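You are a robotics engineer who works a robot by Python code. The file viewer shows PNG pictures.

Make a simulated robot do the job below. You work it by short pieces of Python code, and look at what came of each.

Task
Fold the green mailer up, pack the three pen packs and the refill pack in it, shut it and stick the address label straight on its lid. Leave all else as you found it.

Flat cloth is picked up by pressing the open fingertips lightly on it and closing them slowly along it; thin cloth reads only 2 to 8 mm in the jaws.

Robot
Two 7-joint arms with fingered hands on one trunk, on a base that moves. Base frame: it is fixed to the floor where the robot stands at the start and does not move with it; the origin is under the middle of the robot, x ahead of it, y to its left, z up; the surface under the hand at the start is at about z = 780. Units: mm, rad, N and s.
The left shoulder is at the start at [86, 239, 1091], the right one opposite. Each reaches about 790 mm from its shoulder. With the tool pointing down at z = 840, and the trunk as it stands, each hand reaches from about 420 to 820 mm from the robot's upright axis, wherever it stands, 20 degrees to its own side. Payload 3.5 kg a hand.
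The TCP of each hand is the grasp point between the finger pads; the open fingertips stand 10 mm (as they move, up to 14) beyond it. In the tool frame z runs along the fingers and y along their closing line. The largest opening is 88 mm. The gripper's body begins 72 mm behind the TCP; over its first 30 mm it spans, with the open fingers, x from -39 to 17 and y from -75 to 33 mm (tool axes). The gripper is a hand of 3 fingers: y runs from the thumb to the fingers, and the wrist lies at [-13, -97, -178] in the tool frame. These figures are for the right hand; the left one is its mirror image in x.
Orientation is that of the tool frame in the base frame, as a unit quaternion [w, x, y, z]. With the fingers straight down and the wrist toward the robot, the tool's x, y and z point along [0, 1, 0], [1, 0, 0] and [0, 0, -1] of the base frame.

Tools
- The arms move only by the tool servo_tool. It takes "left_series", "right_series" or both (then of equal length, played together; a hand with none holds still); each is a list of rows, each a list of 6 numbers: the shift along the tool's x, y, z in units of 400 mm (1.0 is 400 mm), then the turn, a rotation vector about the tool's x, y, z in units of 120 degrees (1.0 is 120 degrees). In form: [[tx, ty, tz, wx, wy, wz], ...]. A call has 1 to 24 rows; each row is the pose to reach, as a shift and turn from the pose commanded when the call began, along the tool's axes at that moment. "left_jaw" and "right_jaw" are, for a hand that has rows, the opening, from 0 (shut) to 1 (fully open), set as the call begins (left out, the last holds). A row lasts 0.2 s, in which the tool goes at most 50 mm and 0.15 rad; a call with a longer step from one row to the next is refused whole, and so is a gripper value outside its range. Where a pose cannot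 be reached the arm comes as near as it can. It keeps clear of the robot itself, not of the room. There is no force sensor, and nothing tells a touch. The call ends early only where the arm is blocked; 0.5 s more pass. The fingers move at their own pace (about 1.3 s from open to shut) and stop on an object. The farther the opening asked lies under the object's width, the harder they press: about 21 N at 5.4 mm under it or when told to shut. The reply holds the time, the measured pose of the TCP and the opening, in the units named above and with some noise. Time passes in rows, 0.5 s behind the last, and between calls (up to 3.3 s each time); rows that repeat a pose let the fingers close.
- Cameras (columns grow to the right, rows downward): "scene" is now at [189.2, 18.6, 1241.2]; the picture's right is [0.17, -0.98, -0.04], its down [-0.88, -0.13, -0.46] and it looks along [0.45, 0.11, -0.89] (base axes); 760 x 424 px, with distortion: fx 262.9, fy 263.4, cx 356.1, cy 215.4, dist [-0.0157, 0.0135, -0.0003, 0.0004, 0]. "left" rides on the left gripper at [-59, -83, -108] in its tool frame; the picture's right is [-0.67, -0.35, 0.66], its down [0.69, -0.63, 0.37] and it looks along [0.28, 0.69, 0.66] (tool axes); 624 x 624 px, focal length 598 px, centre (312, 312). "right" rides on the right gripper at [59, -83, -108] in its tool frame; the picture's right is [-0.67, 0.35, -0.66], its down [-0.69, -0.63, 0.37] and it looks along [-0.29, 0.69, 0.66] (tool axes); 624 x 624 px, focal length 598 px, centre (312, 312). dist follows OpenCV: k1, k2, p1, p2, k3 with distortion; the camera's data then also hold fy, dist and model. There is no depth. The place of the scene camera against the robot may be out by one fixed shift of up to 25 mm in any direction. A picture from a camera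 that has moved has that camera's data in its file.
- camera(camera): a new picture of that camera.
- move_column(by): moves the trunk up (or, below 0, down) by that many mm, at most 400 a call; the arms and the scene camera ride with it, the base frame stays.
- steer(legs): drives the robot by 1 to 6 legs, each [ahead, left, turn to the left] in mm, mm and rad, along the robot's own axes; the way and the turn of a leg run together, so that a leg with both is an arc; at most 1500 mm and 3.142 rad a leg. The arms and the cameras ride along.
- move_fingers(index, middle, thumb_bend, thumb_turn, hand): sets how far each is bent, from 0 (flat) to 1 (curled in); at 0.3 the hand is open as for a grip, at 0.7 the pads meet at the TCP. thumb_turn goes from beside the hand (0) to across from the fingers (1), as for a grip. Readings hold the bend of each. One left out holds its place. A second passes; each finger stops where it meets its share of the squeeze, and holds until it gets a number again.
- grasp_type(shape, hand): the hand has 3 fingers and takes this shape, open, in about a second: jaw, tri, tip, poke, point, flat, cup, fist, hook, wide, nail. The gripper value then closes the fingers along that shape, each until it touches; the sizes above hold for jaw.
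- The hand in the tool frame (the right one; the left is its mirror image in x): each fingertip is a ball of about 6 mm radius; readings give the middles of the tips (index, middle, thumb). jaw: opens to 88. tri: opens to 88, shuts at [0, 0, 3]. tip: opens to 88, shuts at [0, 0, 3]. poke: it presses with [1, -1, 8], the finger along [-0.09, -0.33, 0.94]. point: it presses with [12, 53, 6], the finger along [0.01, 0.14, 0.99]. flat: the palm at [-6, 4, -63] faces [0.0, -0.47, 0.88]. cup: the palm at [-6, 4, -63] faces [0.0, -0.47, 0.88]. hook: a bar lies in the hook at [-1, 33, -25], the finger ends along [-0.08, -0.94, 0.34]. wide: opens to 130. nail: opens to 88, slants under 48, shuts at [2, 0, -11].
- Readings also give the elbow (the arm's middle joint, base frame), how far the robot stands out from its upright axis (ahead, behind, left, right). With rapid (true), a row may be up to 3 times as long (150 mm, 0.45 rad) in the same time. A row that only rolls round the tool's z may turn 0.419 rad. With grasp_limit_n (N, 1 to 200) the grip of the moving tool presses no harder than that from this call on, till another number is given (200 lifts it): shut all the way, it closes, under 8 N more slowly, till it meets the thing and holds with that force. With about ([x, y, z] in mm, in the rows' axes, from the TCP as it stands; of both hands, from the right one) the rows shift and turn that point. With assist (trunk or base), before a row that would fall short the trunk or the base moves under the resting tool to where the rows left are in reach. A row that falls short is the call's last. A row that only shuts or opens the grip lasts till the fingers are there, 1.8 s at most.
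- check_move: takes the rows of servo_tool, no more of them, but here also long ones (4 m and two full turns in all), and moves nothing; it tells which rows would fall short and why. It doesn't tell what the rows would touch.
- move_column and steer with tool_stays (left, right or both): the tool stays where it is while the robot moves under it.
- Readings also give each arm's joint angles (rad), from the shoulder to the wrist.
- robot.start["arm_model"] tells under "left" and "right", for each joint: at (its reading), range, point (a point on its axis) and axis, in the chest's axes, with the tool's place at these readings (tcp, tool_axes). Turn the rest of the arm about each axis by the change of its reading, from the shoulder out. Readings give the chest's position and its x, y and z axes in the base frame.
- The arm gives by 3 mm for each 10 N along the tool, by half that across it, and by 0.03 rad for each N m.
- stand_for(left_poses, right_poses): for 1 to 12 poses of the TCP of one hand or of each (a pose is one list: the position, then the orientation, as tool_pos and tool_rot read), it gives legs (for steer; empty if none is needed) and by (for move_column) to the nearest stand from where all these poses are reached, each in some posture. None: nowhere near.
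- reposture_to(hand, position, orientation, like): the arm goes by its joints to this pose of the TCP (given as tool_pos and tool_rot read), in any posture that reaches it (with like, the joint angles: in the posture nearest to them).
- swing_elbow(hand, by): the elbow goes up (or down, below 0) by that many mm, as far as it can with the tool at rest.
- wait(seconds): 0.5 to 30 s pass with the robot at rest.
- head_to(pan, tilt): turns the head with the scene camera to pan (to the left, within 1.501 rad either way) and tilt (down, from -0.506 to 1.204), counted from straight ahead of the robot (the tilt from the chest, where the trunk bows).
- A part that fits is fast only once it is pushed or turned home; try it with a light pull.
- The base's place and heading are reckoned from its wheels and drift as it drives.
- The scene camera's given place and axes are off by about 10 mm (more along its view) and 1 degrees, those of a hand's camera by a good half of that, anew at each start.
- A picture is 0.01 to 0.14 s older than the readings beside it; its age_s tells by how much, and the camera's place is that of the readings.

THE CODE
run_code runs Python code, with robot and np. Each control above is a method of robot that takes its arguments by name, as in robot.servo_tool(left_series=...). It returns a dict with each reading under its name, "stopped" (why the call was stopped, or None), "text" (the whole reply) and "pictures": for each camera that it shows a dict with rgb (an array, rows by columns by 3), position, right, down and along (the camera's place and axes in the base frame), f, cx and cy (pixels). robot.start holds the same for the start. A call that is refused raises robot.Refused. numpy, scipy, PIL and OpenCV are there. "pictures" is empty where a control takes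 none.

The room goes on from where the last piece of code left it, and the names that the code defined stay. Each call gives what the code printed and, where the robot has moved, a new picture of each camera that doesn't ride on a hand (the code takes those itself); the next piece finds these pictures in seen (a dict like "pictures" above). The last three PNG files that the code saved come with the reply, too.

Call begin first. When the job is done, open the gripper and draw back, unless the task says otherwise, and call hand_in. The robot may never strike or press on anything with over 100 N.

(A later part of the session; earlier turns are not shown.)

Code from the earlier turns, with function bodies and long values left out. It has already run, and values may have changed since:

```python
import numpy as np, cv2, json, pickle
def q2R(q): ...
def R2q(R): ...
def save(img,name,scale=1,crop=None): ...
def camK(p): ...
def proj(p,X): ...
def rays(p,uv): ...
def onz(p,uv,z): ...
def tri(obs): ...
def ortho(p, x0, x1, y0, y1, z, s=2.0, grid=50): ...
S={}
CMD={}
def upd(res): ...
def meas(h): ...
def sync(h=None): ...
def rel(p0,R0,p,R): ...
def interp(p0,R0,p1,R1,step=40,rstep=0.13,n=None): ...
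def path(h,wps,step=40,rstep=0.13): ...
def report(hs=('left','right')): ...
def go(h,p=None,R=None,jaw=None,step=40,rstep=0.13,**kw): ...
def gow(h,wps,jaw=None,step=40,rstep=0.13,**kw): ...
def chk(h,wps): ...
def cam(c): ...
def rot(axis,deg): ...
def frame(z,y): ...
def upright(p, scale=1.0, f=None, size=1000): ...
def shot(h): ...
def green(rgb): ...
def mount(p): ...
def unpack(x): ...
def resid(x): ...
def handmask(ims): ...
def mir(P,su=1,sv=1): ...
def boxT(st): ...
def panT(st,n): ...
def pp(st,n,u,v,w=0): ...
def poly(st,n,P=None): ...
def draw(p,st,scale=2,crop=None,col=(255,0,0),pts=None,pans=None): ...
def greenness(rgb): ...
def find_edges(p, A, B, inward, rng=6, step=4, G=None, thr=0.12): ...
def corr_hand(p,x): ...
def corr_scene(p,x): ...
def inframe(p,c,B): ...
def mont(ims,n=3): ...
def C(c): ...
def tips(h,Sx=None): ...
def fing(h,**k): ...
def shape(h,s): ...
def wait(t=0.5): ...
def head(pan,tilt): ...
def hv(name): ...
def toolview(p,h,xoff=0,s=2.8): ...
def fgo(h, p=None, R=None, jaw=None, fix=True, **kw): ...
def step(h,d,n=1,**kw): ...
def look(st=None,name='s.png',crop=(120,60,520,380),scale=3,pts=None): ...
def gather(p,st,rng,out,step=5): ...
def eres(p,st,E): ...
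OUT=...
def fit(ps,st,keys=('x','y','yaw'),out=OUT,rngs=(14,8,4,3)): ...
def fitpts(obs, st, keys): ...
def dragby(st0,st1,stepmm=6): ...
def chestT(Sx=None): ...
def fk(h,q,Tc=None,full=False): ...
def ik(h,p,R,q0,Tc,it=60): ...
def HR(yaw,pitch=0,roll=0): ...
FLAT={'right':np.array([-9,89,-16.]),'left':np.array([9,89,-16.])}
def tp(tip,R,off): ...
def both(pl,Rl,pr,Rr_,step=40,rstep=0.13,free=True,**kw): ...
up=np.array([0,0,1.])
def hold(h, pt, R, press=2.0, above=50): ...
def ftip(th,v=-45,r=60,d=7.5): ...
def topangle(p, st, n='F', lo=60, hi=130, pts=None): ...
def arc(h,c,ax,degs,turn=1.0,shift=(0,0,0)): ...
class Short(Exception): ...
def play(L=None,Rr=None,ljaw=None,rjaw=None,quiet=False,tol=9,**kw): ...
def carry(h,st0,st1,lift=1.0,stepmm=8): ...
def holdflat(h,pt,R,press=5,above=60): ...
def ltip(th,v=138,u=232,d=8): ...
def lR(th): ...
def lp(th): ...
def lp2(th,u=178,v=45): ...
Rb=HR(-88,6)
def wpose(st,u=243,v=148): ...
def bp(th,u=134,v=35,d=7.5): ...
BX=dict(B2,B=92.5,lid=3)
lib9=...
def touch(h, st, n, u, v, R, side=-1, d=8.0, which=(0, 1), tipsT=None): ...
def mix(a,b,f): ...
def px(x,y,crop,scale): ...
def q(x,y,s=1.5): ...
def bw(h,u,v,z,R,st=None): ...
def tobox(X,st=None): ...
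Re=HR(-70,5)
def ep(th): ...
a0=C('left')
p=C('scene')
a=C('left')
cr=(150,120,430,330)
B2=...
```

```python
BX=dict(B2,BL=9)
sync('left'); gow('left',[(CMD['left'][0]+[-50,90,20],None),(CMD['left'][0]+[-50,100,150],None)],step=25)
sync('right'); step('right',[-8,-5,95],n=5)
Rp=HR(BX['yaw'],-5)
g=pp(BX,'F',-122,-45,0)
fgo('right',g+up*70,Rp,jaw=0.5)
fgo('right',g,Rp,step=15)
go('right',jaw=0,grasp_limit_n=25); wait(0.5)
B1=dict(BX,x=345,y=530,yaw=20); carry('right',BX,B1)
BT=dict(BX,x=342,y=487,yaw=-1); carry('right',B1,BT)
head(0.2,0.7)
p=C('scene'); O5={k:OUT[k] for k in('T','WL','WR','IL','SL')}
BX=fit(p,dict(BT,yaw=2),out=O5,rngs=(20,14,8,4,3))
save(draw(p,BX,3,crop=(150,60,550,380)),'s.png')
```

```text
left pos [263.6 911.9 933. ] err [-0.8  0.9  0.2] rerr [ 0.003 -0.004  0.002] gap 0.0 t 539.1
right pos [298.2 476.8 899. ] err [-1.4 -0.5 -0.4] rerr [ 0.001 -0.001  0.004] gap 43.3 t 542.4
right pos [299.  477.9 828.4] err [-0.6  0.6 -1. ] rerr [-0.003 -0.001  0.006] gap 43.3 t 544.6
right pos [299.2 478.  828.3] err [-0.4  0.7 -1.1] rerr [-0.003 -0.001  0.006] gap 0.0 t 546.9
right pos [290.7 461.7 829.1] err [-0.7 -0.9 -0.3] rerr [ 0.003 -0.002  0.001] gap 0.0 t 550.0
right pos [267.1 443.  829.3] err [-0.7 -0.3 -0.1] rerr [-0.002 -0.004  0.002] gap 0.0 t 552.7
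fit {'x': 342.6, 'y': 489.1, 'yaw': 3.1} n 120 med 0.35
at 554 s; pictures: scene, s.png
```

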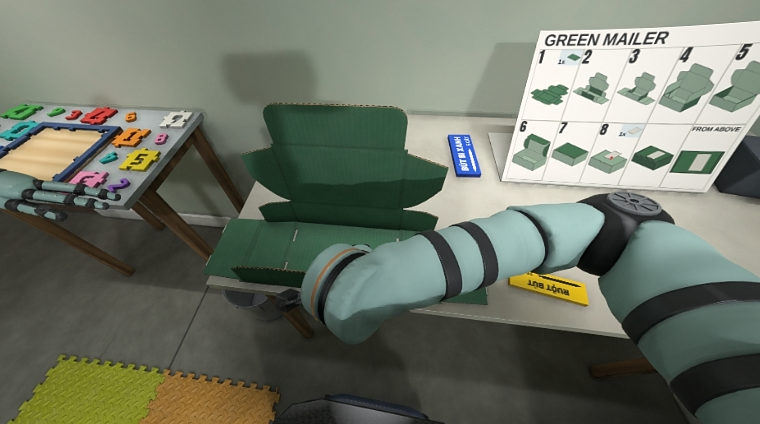

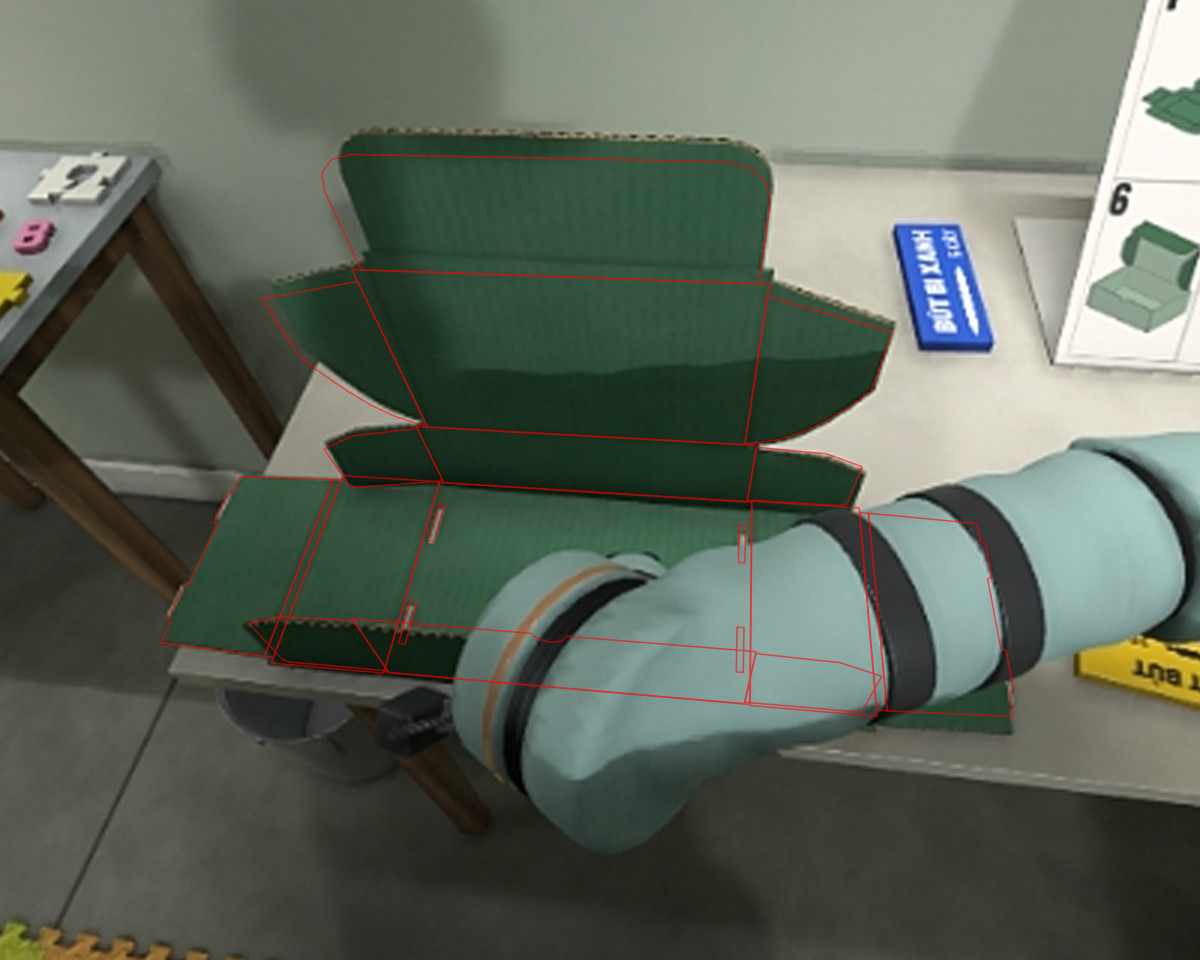

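```python
go('right',jaw=0.4); step('right',[0,0,90],n=4)
fgo('right',[300,250,960],HR(60,5),jaw=1,fix=False)
fgo('left',[300,780,960],HR(-65,5),fix=False)
upd(robot.steer(legs=[[-110,15,0]])); sync(); print(S['robot x, y, heading'],S['chest position'])
both([270,770,950],HR(-70,5),[280,210,950],HR(70,5))
head(0.15,0.62); wait(0.5)
p=C('scene'); a=C('left'); b=C('right')
O6={k:OUT[k] for k in('T','WL','WR','IL','IR','BR')}
BX=fit(p,dict(BX,yaw=1.5,B=92,lid=0),keys=('x','y','yaw','B','lid'),out=O6,rngs=(12,8,4,3)); print(topangle(p,BX))
save(draw(p,BX,3,crop=(170,60,570,380)),'s.png')
save(np.hstack([draw(a,BX,1.4),draw(b,BX,1.4)]),'b.png')
```

```text
right pos [266.9 443.1 829.3] err [-0.9 -0.2 -0.1] rerr [-0.002 -0.001  0.002] gap 32.8 t 555.3
right pos [297.9 250.  961. ] err [-2.1  0.   1. ] rerr [ 0.005 -0.003 -0.001] gap 81.5 t 558.8
left pos [298.  775.7 958.8] err [-2.  -4.3 -1.2] rerr [-0.001  0.001 -0.005] gap 0.0 t 560.2
[-215.2, 401.4, -0.006] [-141.5, 406.7, 1084.4]
left pos [271.7 770.2 947.5] err [ 1.7  0.2 -2.5] rerr [ 0.003  0.008 -0.003] gap 0.0 t 564.1
right pos [275.6 210.  948.7] err [-4.4  0.  -1.3] rerr [-0.006  0.     0.003] gap 81.5 t 564.1
fit {'x': 336.3, 'y': 491.1, 'yaw': 1.7, 'B': 90.4, 'lid': 3.2} n 220 med 0.15
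(np.float32(59.066), np.float64(90.0))
at 566 s; pictures: scene, s.png, b.png
```

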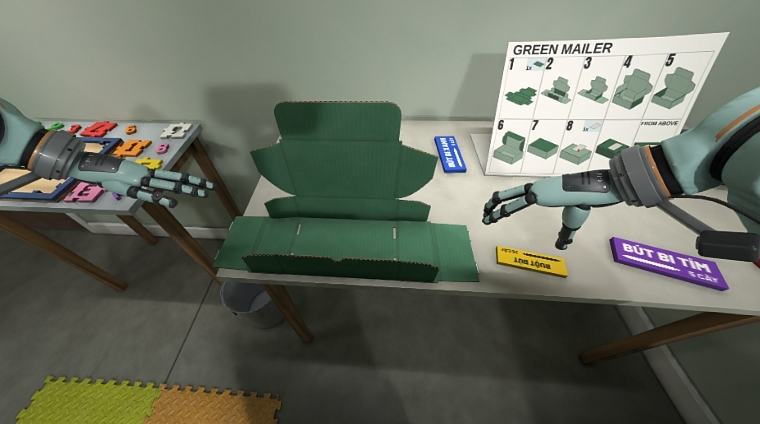

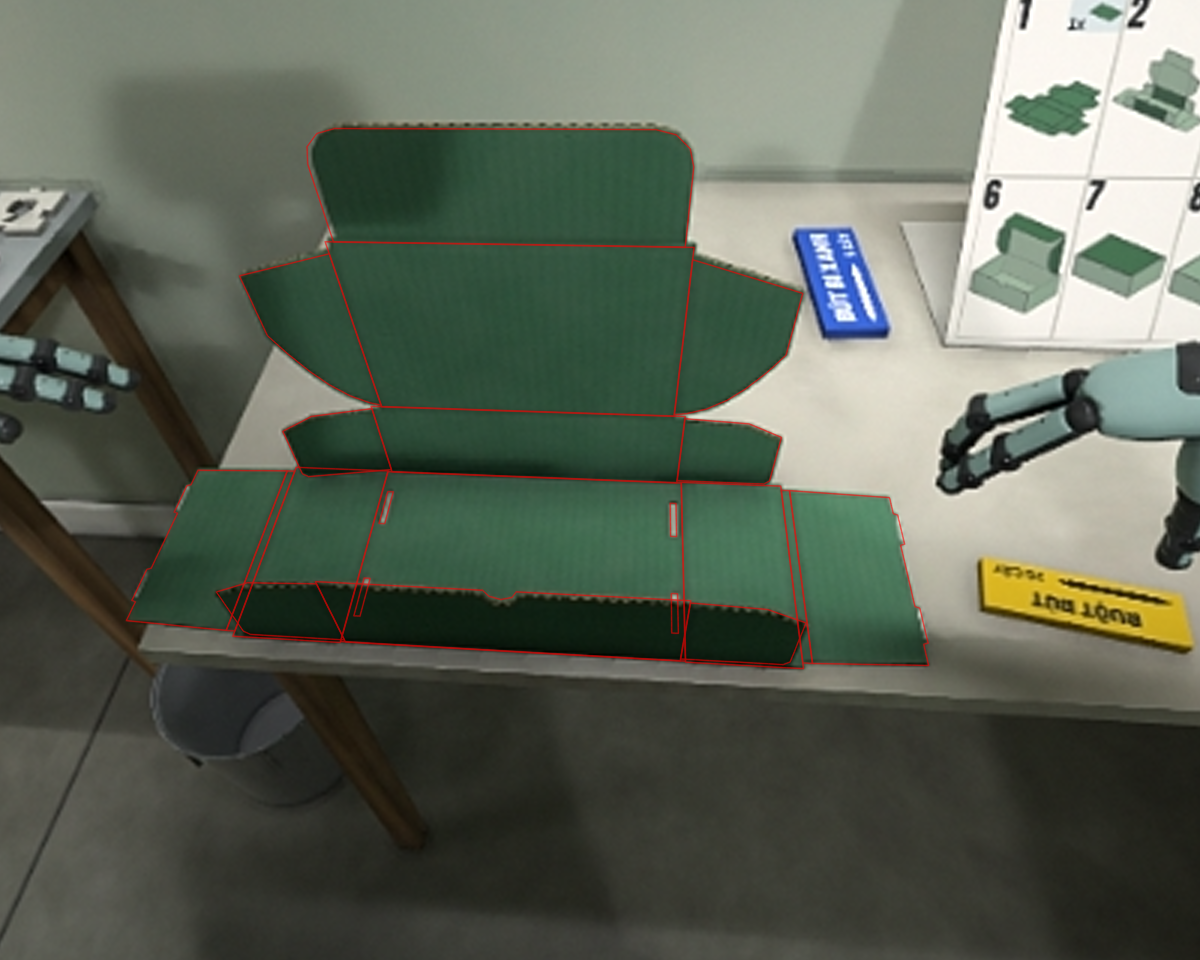

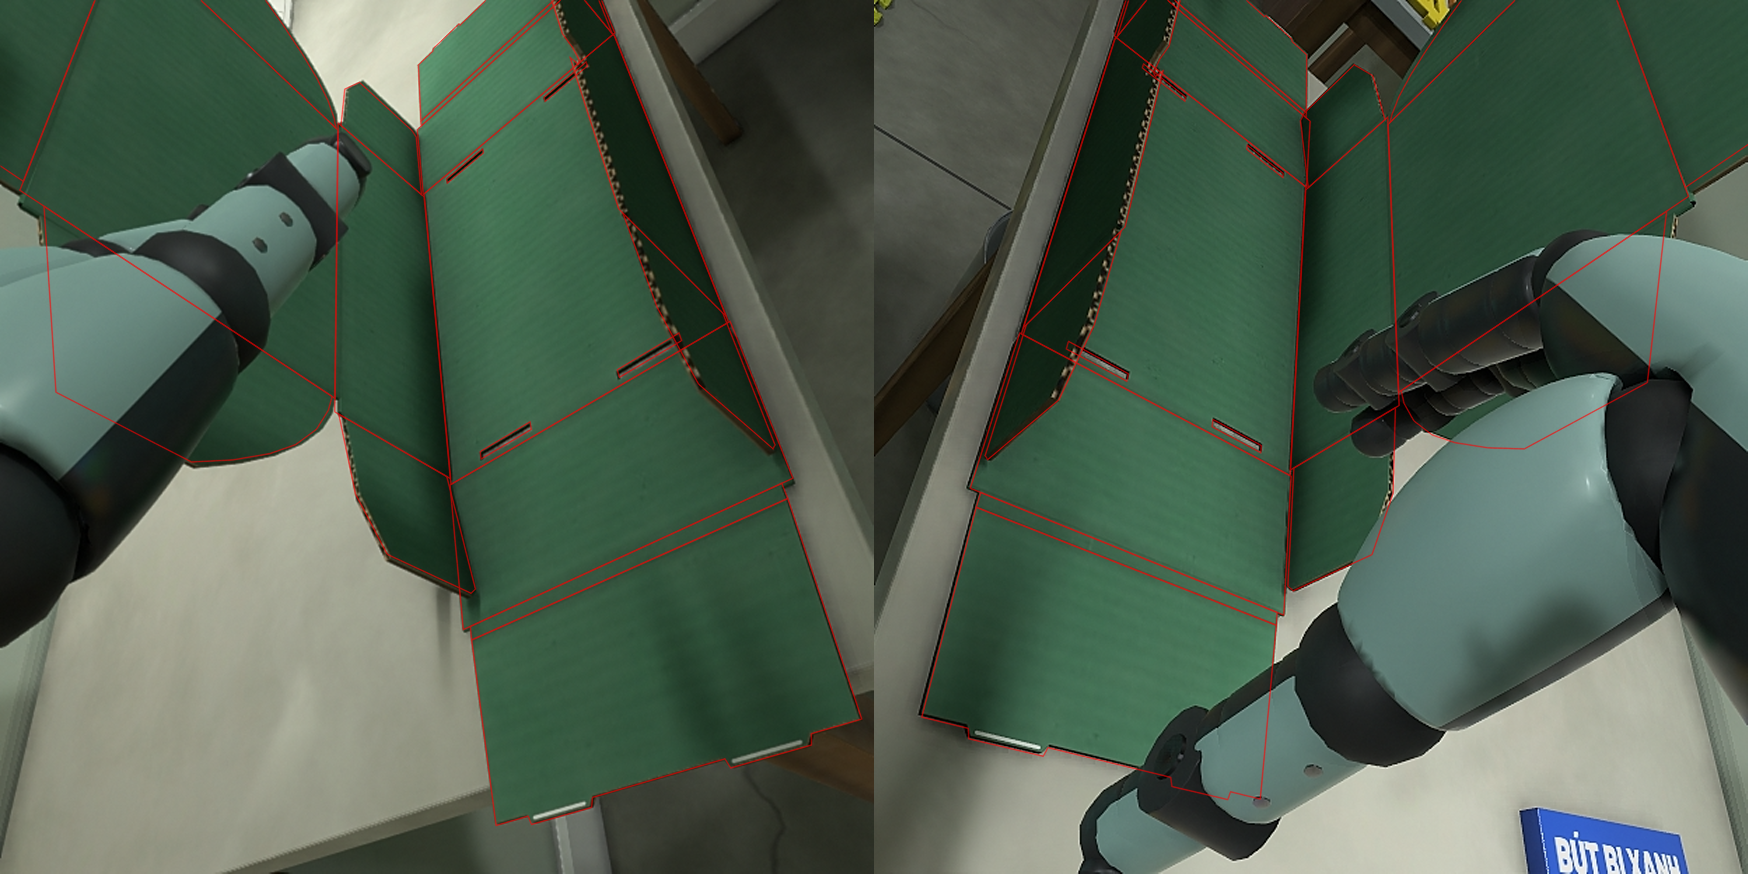

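```python
BX.update(F=90,BL=9,WL=-5)
go('right',jaw=1,quiet=True)
Rh=HR(BX['yaw'],0)
fgo('right',pp(BX,'base',-10,35,130),Rh,fix=False)
fgo('right',pp(BX,'base',0,35,30),Rh,step=25)
fgo('right',pp(BX,'base',13.5,35,15),Rh,step=8)
tz=tips('right')[:,2].min()-6; step('right',[0,0,BX['z']-tz-6],n=3); report(['right']); print(tobox(tips('right')))
Re=HR(-85,4)
def ep(th): return touch('left',dict(BX,BL=th),'BL',93,163,Re)
sync('left')
gow('left',[bw('left',100,235,120,Re),bw('left',105,225,25,Re)],step=30)
fgo('left',*ep(-8),step=15); print(tobox(tips('left')))
gow('left',[ep(t) for t in range(0,37,6)])
p=look(dict(BX,BL=36),'a.png',crop=(200,140,480,320),scale=4,pts=tips('left'))
a=C('left'); save(draw(a,dict(BX,BL=36),1.3),'b.png')
```

```text
right pos [327.6 524.7 911. ] err [ 2.3 -1.1 -0.7] rerr [ 0.003 -0.003  0.002] gap 81.5 t 571.4
right pos [333.8 525.3 812.7] err [-1.5 -0.7  1. ] rerr [-0.004 -0.001 -0.001] gap 81.5 t 574.1
right pos [348.4 527.1 796.3] err [-0.4  0.7 -0.4] rerr [-0.006 -0.003 -0.001] gap 81.5 t 575.2
right pos [348.4 526.6 790.8] err [-0.4  0.2  5.7] rerr [-0.004 -0.021 -0.001] gap 80.5 t 576.6
[[ 63.109  40.438   8.734]
 [ 62.525  25.933   7.487]
 [-36.692  34.712   7.549]]
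left hand would fall short: row 6, 7, 8, 9, 10 (row 6: the arm is stretched; short by 11.0 mm and 0.017 rad; the last pose is in reach with the trunk moved by -150.0 mm; with assist the robot looks for a place from which the rows are in reach)
left fingertips at the last pose, as now bent (base frame): [[416.0, 727.0, 811.0], [435.0, 721.0, 809.0], [388.0, 759.0, 827.0]]
Traceback (most recent call last):
  File "code67", line 12, in <module>
    gow('left',[bw('left',100,235,120,Re),bw('left',105,225,25,Re)],step=30)
    ~~~^^^^^^^^^^^^^^^^^^^^^^^^^^^^^^^^^^^^^^^^^^^^^^^^^^^^^^^^^^^^^^^^^^^^^
Short: would fall short; nothing moved in this call
at 577 s; pictures: scene
```

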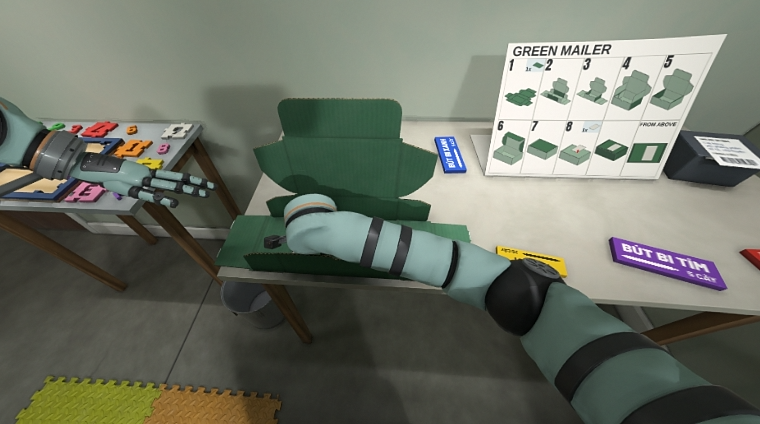

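```python
for yaw,pit in [(-80,-6),(-76,-6),(-80,-12)]:
    Re=HR(yaw,pit); print(yaw,pit)
    chk('left',[bw('left',100,215,120,Re),bw('left',105,205,22,Re),ep(-8),ep(60),ep(114)])
```

```text
-80 -6
every row is in reach
left fingertips at the last pose, as now bent (base frame): [[347.0, 599.0, 801.0], [367.0, 595.0, 797.0], [317.0, 625.0, 823.0]]
-76 -6
every row is in reach
left fingertips at the last pose, as now bent (base frame): [[347.0, 598.0, 801.0], [367.0, 595.0, 798.0], [316.0, 622.0, 823.0]]
-80 -12
every row is in reach
left fingertips at the last pose, as now bent (base frame): [[347.0, 599.0, 801.0], [367.0, 595.0, 797.0], [318.0, 622.0, 827.0]]
at 579 s; pictures: scene
```

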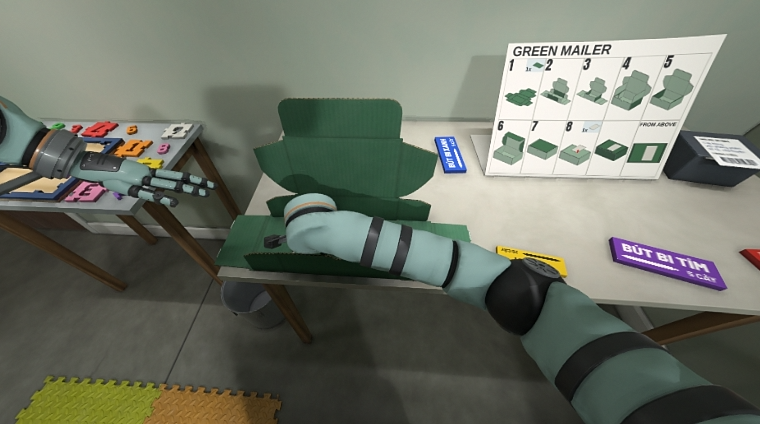

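```python
Re=HR(-80,-5)
def ep(th): return touch('left',dict(BX,BL=th),'BL',93,164,Re)
sync('left')
gow('left',[bw('left',100,215,120,Re),bw('left',105,205,22,Re)],step=30)
fgo('left',*ep(-8),step=15); print(tobox(tips('left')))
gow('left',[ep(t) for t in range(0,37,6)])
p=look(dict(BX,BL=36),'a.png',crop=(200,140,480,320),scale=4,pts=tips('left'))
a=C('left'); save(draw(a,dict(BX,BL=36),1.3),'b.png')
```

```text
left pos [412.1 789.1 797. ] err [1.3 3.  1.5] rerr [-0.007 -0.002 -0.   ] gap 0.0 t 583.4
left pos [414.8 740.  789. ] err [-2.3  0.5 -0.2] rerr [ 0.003 -0.003  0.002] gap 0.0 t 586.5
[[ 87.192 163.574  20.409]
 [107.86  159.286  16.518]
 [ 59.339 190.639  41.076]]
left pos [371.5 740.8 788.2] err [-1.8  0.5 -0.7] rerr [-0.001 -0.004  0.008] gap 80.3 t 588.6
at 589 s; pictures: scene, a.png, b.png
```

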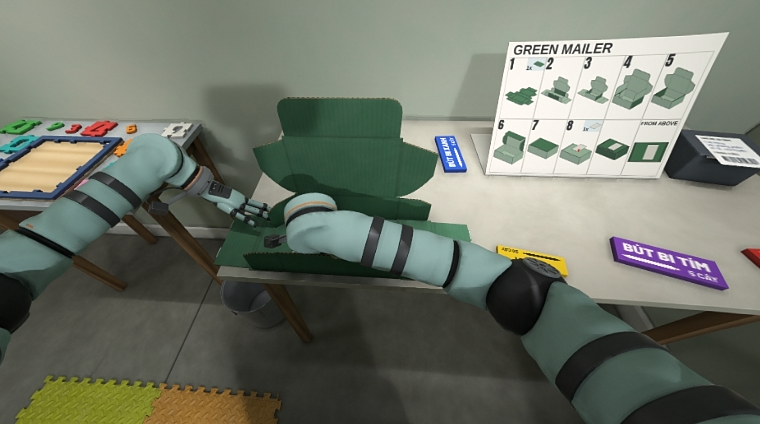

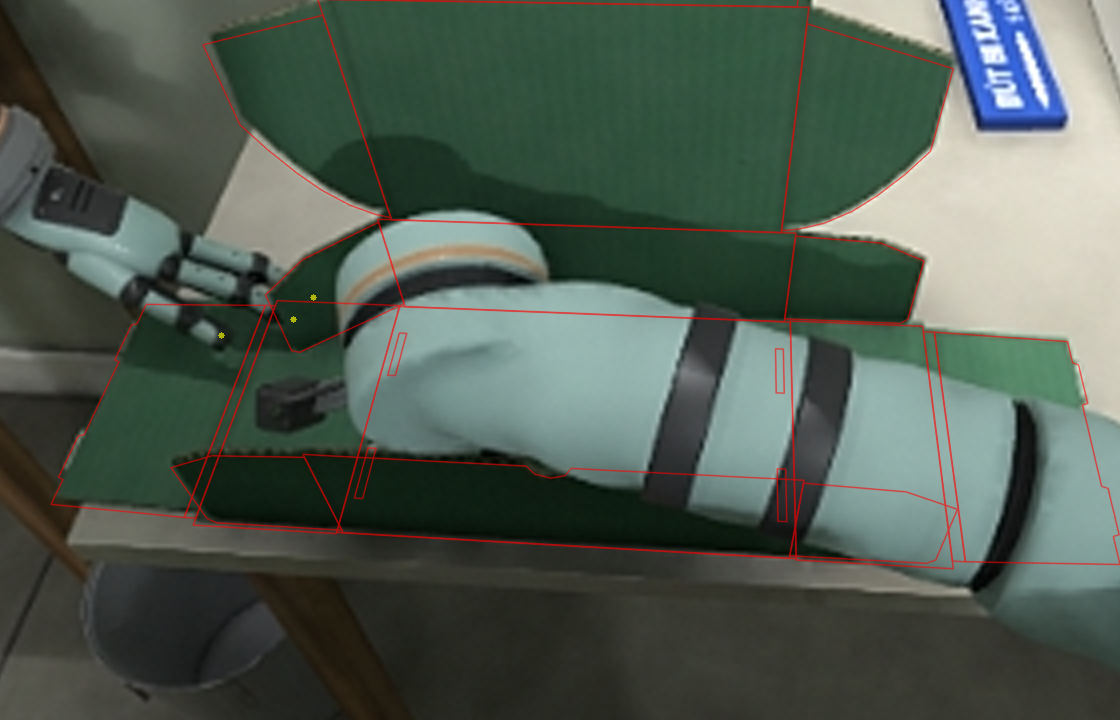

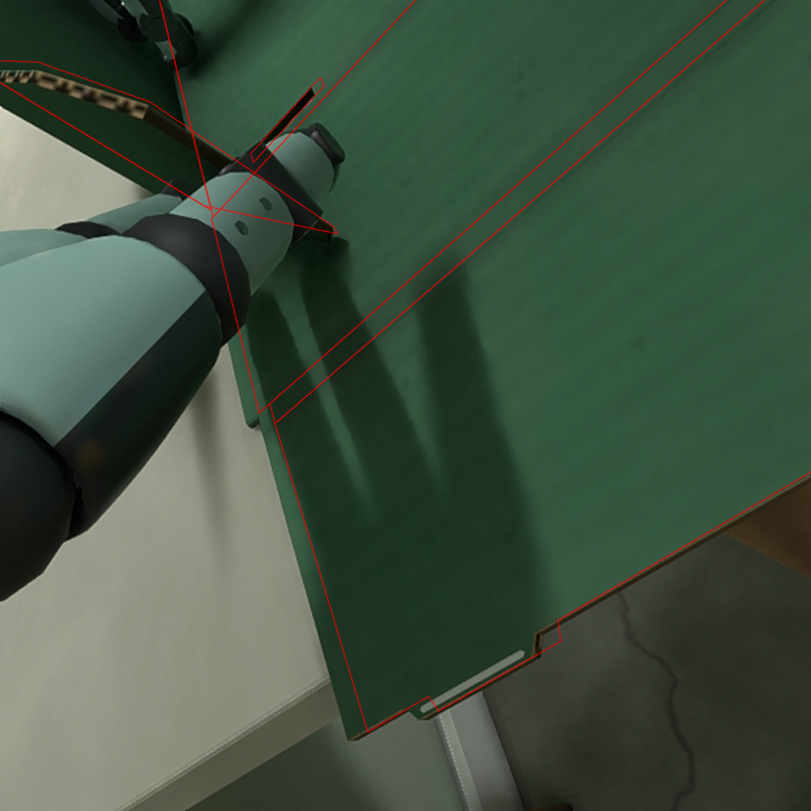

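```python
gow('left',[ep(t) for t in list(range(42,109,6))+[112]])
a0=C('left'); wait(6)
gow('left',[ep(t) for t in range(106,60,-8)])
step('left',[-20,50,50],n=3); wait(0.5)
a=C('left'); save(np.hstack([draw(a0,dict(BX,BL=112),1.3),draw(a,dict(BX,BL=90),1.3)]),'b.png')
```

```text
left pos [337.9 683.3 788. ] err [-1.3  1.5 -1.2] rerr [0.005 0.001 0.006] gap 0.0 t 594.4
left pos [346.7 720.  786.6] err [-1.8  0.3 -1.8] rerr [ 0.005 -0.001  0.004] gap 0.0 t 602.4
at 604 s; pictures: scene, b.png
```

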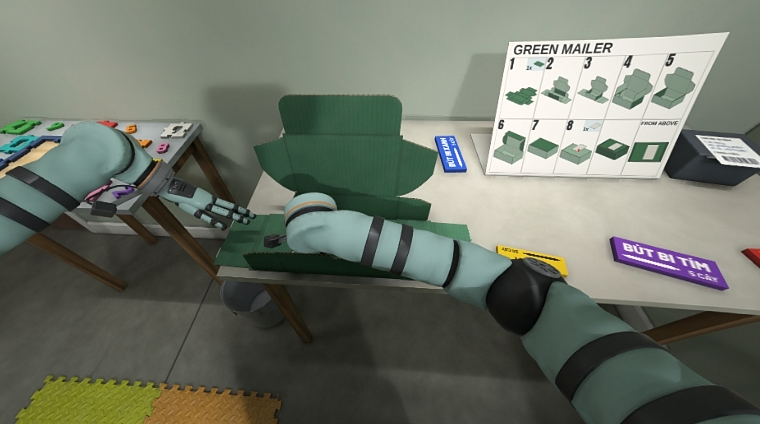

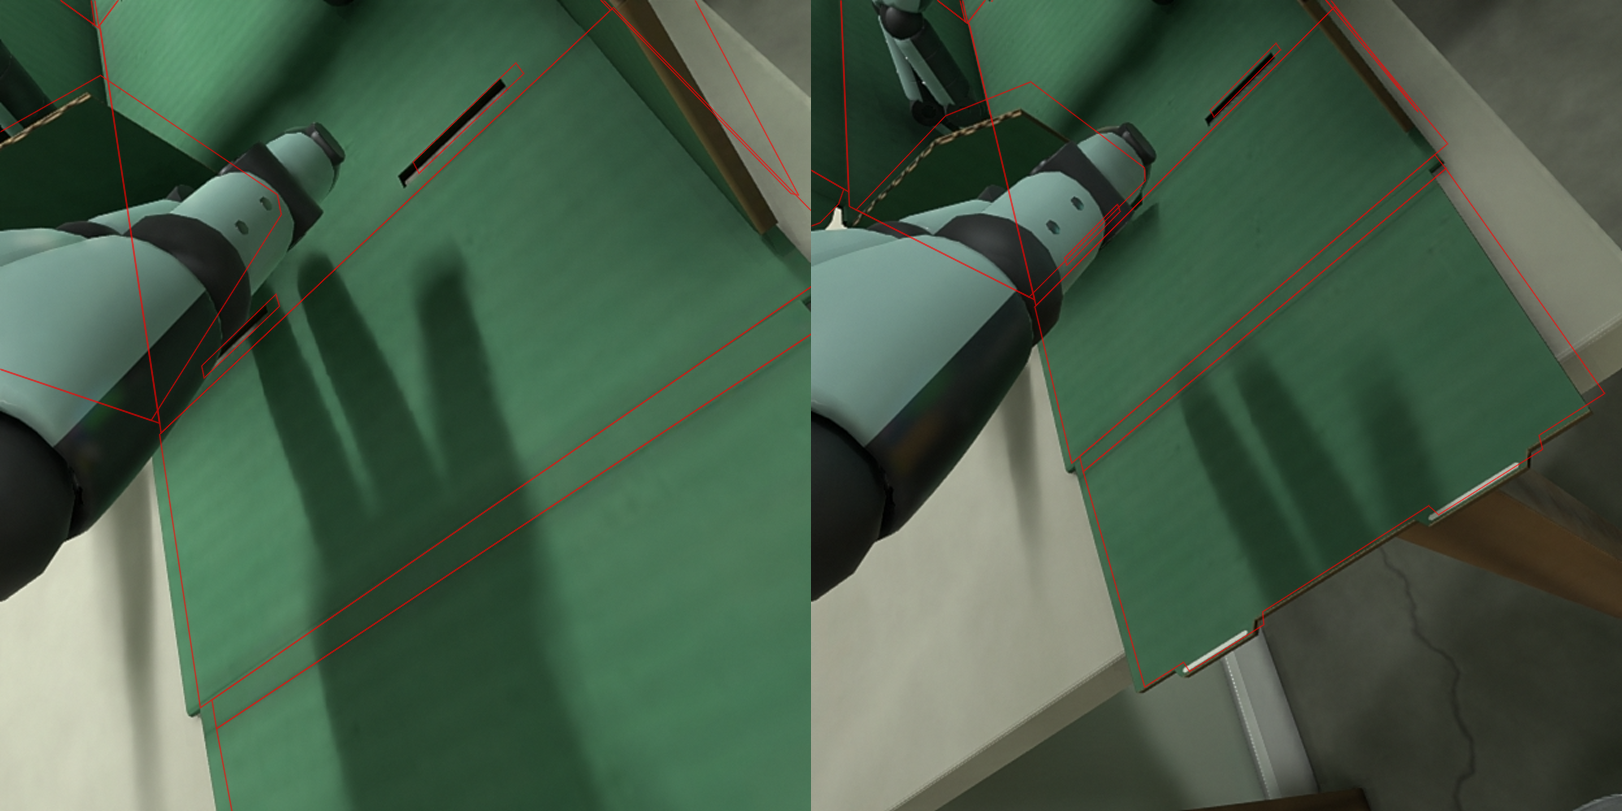

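```python
BX['x']+=2
def ep(th): return touch('left',dict(BX,BL=th),'BL',93,160,Re)
gow('left',[ep(70)]+[ep(t) for t in list(range(80,121,8))+[123]],step=20)
wait(6)
gow('left',[ep(t) for t in range(114,65,-8)])
step('left',[-45,55,70],n=3); wait(0.5)
a=C('left'); save(draw(a,dict(BX,BL=92),1.5),'b.png')
```

```text
left pos [347.1 679.  786.8] err [ 0.3  1.9 -1.6] rerr [ 0.003 -0.002  0.006] gap 0.0 t 609.2
left pos [351.5 721.1 782.9] err [-1.7  2.5 -2.7] rerr [0.001 0.    0.008] gap 0.0 t 617.3
at 619 s; pictures: scene, b.png
```

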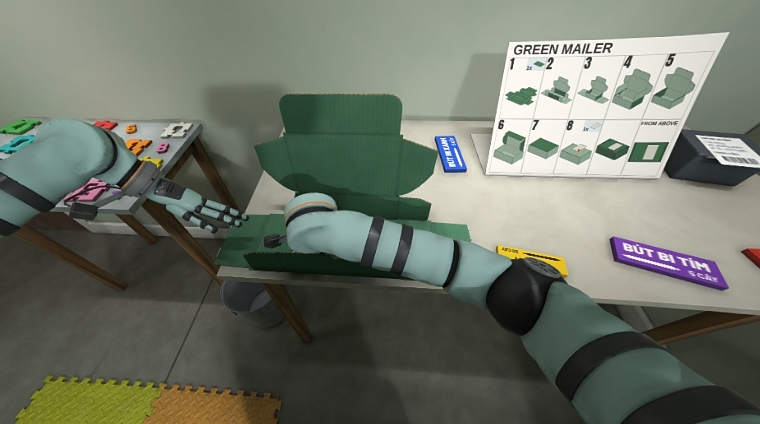

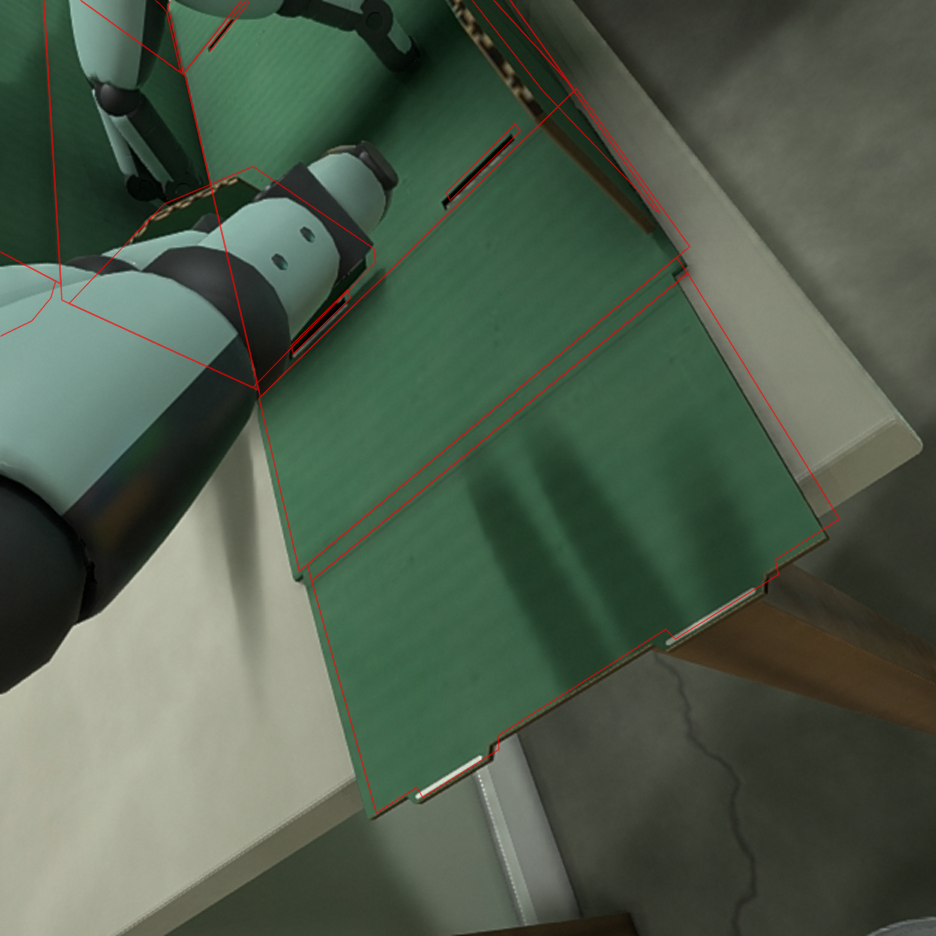

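```python
BX['BL']=90
B2=fit(a,BX,keys=('x','y','z','yaw'),out={'IL':[0,5,10],'SL':[0,2]},rngs=(16,8,4))
p=C('scene'); B3=fit(p,BX,out={'IL':[0,5,10],'SL':[0,2],'BR':[2],'BL':[]},rngs=(6,4,3))
BX.update(x=339,y=491.5,yaw=1.5)
sync('right'); step('right',[-3,0,10],n=2)
fgo('right',pp(BX,'base',-14.5,25,15),Rh,step=8)
tz=tips('right')[:,2].min()-6; step('right',[0,0,BX['z']-tz-6],n=3); report(['right']); print(tobox(tips('right')))
Re=HR(-70,-3)
def ep(th): return touch('left',dict(BX,FL=th),'FL',-93,160,Re)
sync('left')
gow('left',[bw('left',-50,225,130,Re),bw('left',-105,215,110,Re),bw('left',-110,190,22,Re)],step=30)
fgo('left',*ep(-10),step=15); print(tobox(tips('left')))
gow('left',[ep(t) for t in range(0,43,6)])
p=look(dict(BX,FL=42),'a.png',crop=(200,140,480,320),scale=4,pts=tips('left'))
a=C('left'); save(draw(a,dict(BX,FL=42),1.3),'b.png')
```

```text
fit {'x': 340.2, 'y': 491.7, 'z': 781.5, 'yaw': 1.3} n 72 med 0.14
fit {'x': 340.5, 'y': 490.5, 'yaw': 1.7} n 73 med 0.11
right pos [324.4 515.9 797.8] err [ 0.5 -0.2  1.1] rerr [-0.001 -0.001 -0.001] gap 80.1 t 624.1
right pos [323.9 516.  790.6] err [ 0.  -0.1  7.5] rerr [ 0.    -0.023 -0.001] gap 79.4 t 625.3
[[ 35.554  30.292   8.63 ]
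 [ 36.989  16.795   8.366]
 [-64.409  24.681   6.369]]
left pos [183.3 761.4 792. ] err [-1.6  1.6 -0.4] rerr [0.003 0.008 0.003] gap 0.0 t 627.8
left pos [205.7 725.9 785.3] err [-0.1 -0.3 -1.1] rerr [-0.003 -0.006 -0.005] gap 0.0 t 629.8
[[-111.018  156.546   20.933]
 [ -90.692  154.992   15.032]
 [-144.263  179.283   40.786]]
left pos [251.8 730.  786.2] err [ 0.1  0.3 -0.2] rerr [-0.001 -0.001 -0.001] gap 0.0 t 632.7
at 633 s; pictures: scene, a.png, b.png
```

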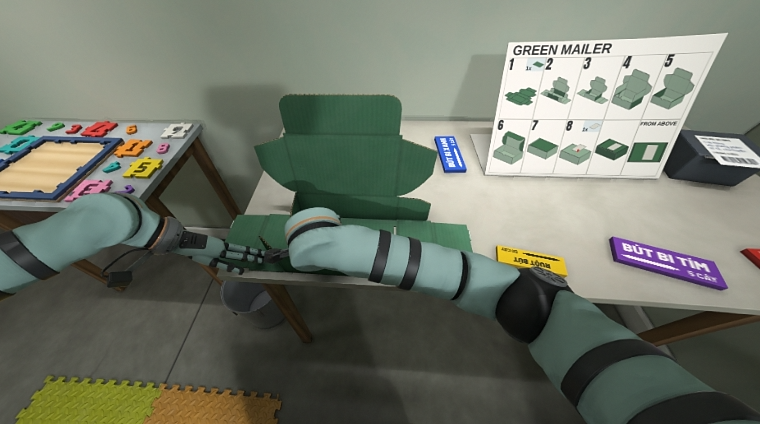

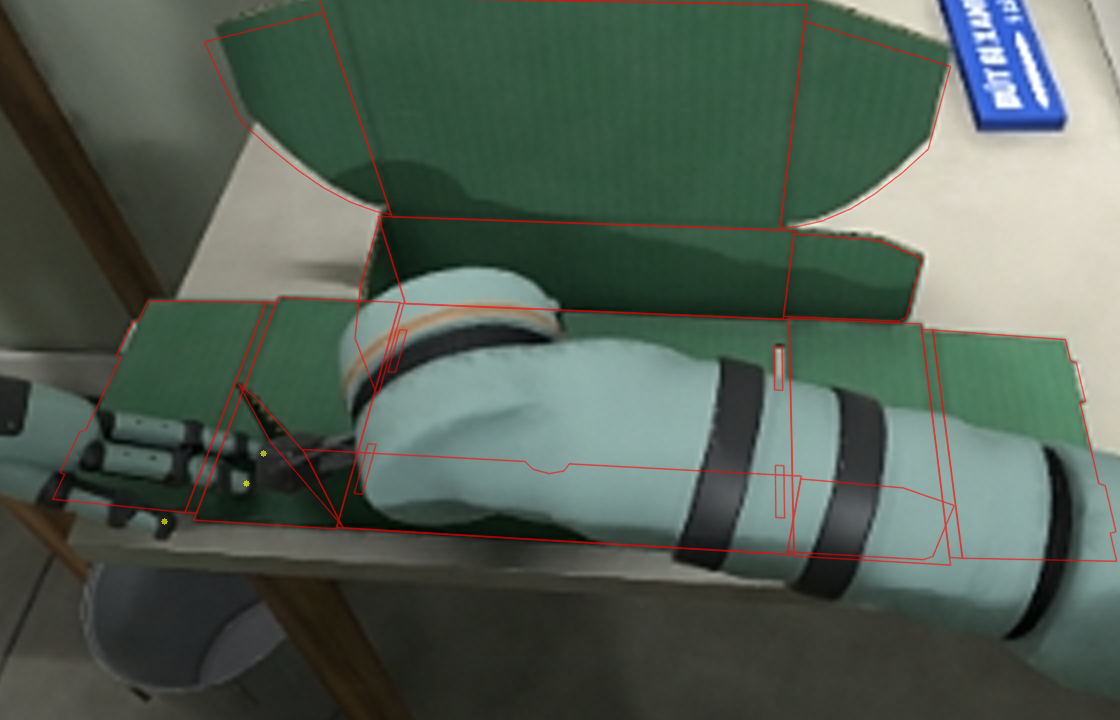

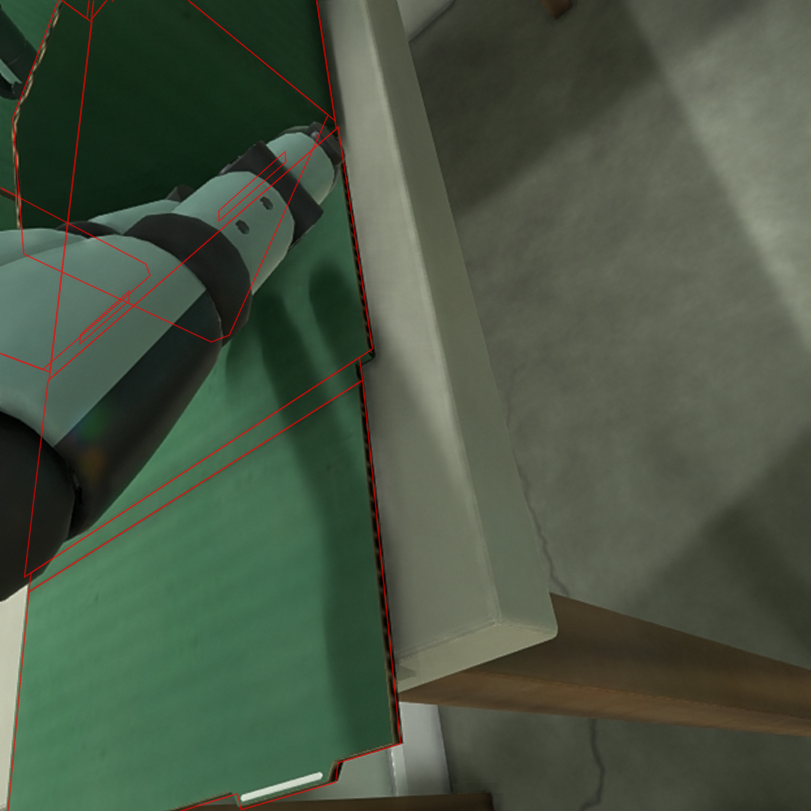

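```python
def ep(th): return touch('left',dict(BX,FL=th),'FL',-93,160,HR(-70-22*min(1,max(0,(th-42)/50)),-3))
gow('left',[ep(t) for t in list(range(48,121,6))+[122]])
a0=C('left'); wait(7)
gow('left',[ep(t) for t in range(114,65,-8)])
step('left',[10,70,90],n=4); wait(0.5)
a=C('left'); save(np.hstack([draw(a0,dict(BX,FL=122),1.3),draw(a,dict(BX,FL=90),1.3)]),'b.png')
```

```text
left pos [309.9 672.2 785.6] err [-0.8  0.4 -0.6] rerr [-0.004 -0.005  0.003] gap 80.7 t 638.7
left pos [284.6 721.2 788.5] err [-0.4  1.1  2.1] rerr [ 0.    -0.002 -0.001] gap 80.7 t 647.9
at 651 s; pictures: scene, b.png
```

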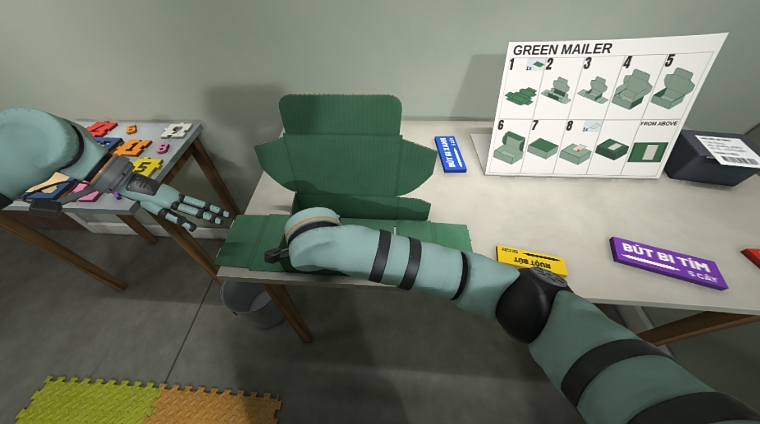

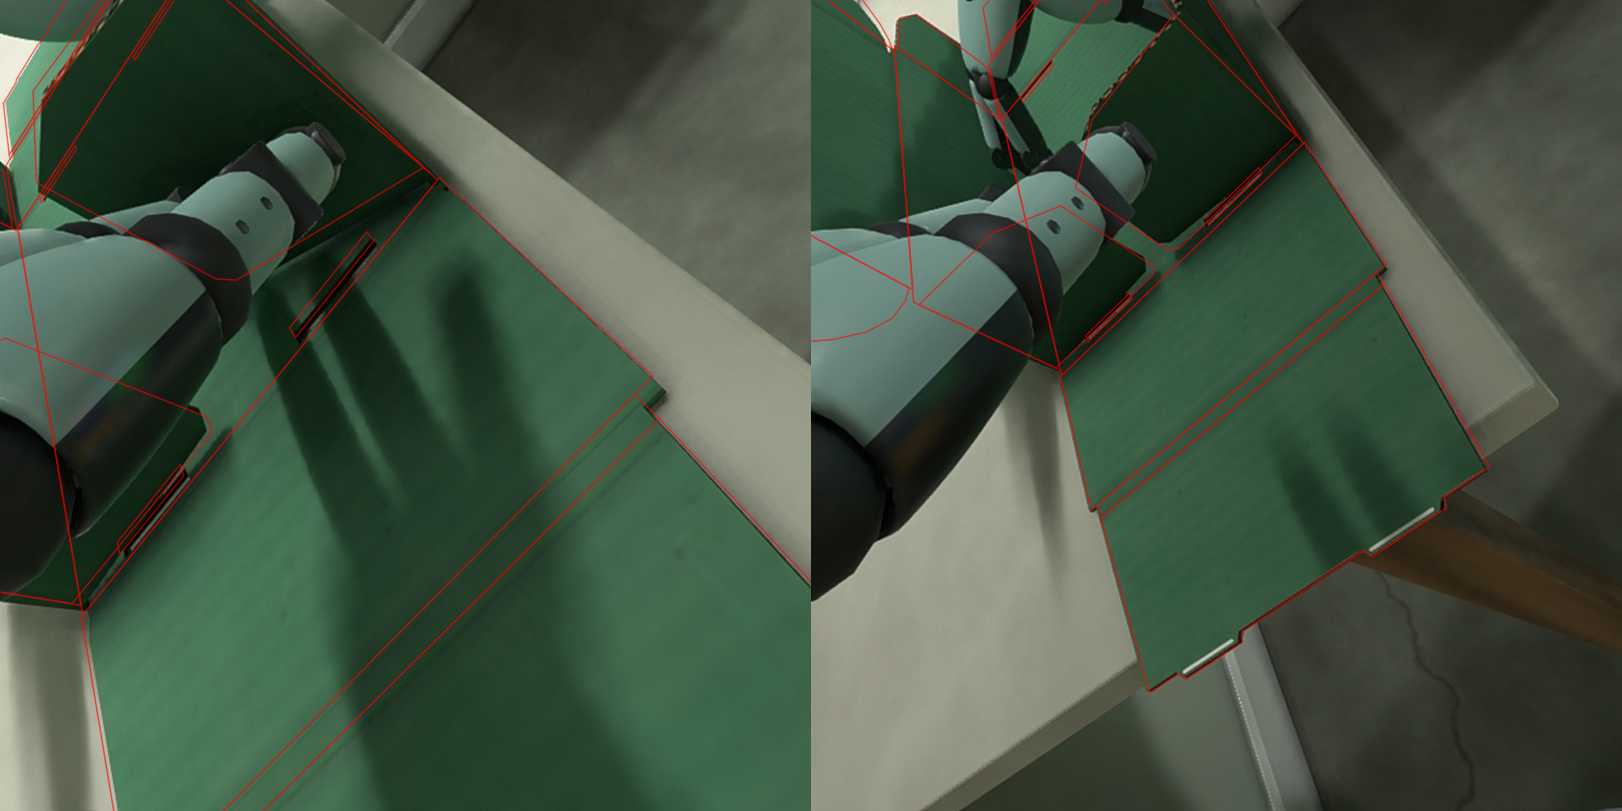

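```python
BX.update(BL=92,FL=92,B=88.5,lid=2)
sync('right'); step('right',[4,0,110],n=5)
fgo('right',[300,250,940],HR(70,-3),fix=False); shape('right','flat')
fgo('left',[290,720,950],HR(-40,0),fix=False); shape('left','jaw')
p=C('scene'); BX=fit(p,BX,keys=('x','y','yaw','B','lid'),out={k:OUT[k] for k in('T','WL','WR','IL','IR','BR')},rngs=(6,4,3)); print(topangle(p,BX))
save(draw(p,BX,4,crop=(200,90,500,310)),'s.png')
Rh=HR(BX['yaw'],0)
go('left',jaw=1,quiet=True)
fgo('left',pp(BX,'base',-10,-35,130),Rh,fix=False)
fgo('left',pp(BX,'base',0,-35,30),Rh,step=25)
fgo('left',pp(BX,'base',12,-35,15),Rh,step=8)
tz=tips('left')[:,2].min()-6; step('left',[0,0,BX['z']-tz-6],n=3); report(['left']); print(tobox(tips('left')))
Re=HR(84,-5)
def ep(th): return touch('right',dict(BX,BR=th),'BR',93,-163,Re)
sync('right')
gow('right',[bw('right',100,-220,110,Re),bw('right',105,-205,22,Re)],step=30)
fgo('right',*ep(-10),step=15); print(tobox(tips('right')))
gow('right',[ep(t) for t in range(0,37,6)])
a=C('right'); save(draw(a,dict(BX,BR=36),1.3),'b.png')
```

```text
STOPPED: None []
right pos [329.6 515.8 891.7] err [ 2.9 -0.2 -9.6] rerr [-0.002  0.024  0.003] gap 80.2 t 654.3
Traceback (most recent call last):
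  File "code74", line 3, in <module>
    sync('right'); step('right',[4,0,110],n=5)
                   ~~~~^^^^^^^^^^^^^^^^^^^^^^^
Short: stopped
at 654 s; pictures: scene
```

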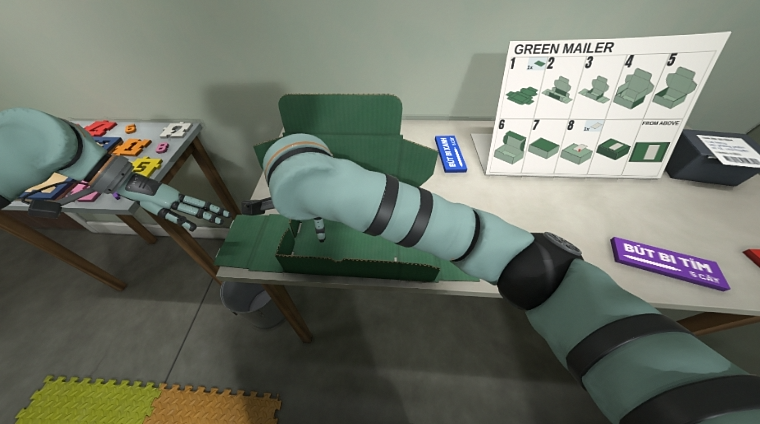

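```python
fgo('right',[300,440,950],HR(20,0),fix=False)
fgo('right',[300,250,940],HR(70,-3),fix=False); shape('right','flat')
fgo('left',[290,720,950],HR(-40,0),fix=False); shape('left','jaw')
p=C('scene'); BX=fit(p,BX,keys=('x','y','yaw','B','lid'),out={k:OUT[k] for k in('T','WL','WR','IL','IR','BR')},rngs=(6,4,3)); print(topangle(p,BX))
save(draw(p,BX,4,crop=(200,90,500,310)),'s.png')
Rh=HR(BX['yaw'],0)
go('left',jaw=1,quiet=True)
fgo('left',pp(BX,'base',-10,-35,130),Rh,fix=False)
fgo('left',pp(BX,'base',0,-35,30),Rh,step=25)
fgo('left',pp(BX,'base',12,-35,15),Rh,step=8)
tz=tips('left')[:,2].min()-6; step('left',[0,0,BX['z']-tz-6],n=3); report(['left']); print(tobox(tips('left')))
Re=HR(84,-5)
def ep(th): return touch('right',dict(BX,BR=th),'BR',93,-163,Re)
sync('right')
gow('right',[bw('right',100,-220,110,Re),bw('right',105,-205,22,Re)],step=30)
fgo('right',*ep(-10),step=15); print(tobox(tips('right')))
gow('right',[ep(t) for t in range(0,37,6)])
a=C('right'); save(draw(a,dict(BX,BR=36),1.3),'b.png')
```

```text
right pos [299.5 440.9 952.8] err [-0.5  0.9  2.8] rerr [ 0.008 -0.006  0.004] gap 80.2 t 657.4
right pos [299.1 247.9 939.2] err [-0.9 -2.1 -0.8] rerr [-0.004  0.004 -0.005] gap 80.2 t 659.4
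left pos [289.4 719.8 949.7] err [-0.6 -0.2 -0.3] rerr [ 0.001 -0.002 -0.002] gap 80.7 t 662.0
fit {'x': 338.8, 'y': 491.1, 'yaw': 1.4, 'B': 86.9, 'lid': 2.8} n 217 med 0.14
(np.float32(56.398815), np.float64(86.5))
left pos [328.6 456.  914.2] err [-1.1  0.1  2.5] rerr [ 0.006 -0.008  0.004] gap 87.0 t 665.8
left pos [340.8 455.  810.2] err [ 1.1 -1.1 -1.5] rerr [ 0.003  0.003 -0.004] gap 87.0 t 668.1
left pos [351.1 456.7 795.6] err [-0.6  0.3 -1.1] rerr [-0.001  0.004  0.002] gap 87.0 t 669.5
left pos [350.4 456.9 790.2] err [-1.3  0.5  3.6] rerr [-0.001 -0.013  0.004] gap 86.8 t 670.4
[[ 58.305 -39.042   5.811]
 [ 61.542 -25.328   5.932]
 [-38.634 -34.973   6.773]]
right pos [429.7 200.5 795. ] err [-0.6  0.5 -0.5] rerr [-0.002  0.014  0.   ] gap 0.1 t 673.2
right pos [437.7 251.7 790.8] err [ 1.3  0.6 -0.2] rerr [ 0.001 -0.001  0.001] gap 0.1 t 675.9
[[  93.454 -160.748   19.629]
 [ 112.574 -156.347   14.735]
 [  64.858 -187.8     44.43 ]]
right pos [390.9 247.5 794.3] err [-1.1  0.2  0.9] rerr [ 0.003  0.003 -0.004] gap 80.4 t 677.9
at 678 s; pictures: scene, s.png, b.png
```

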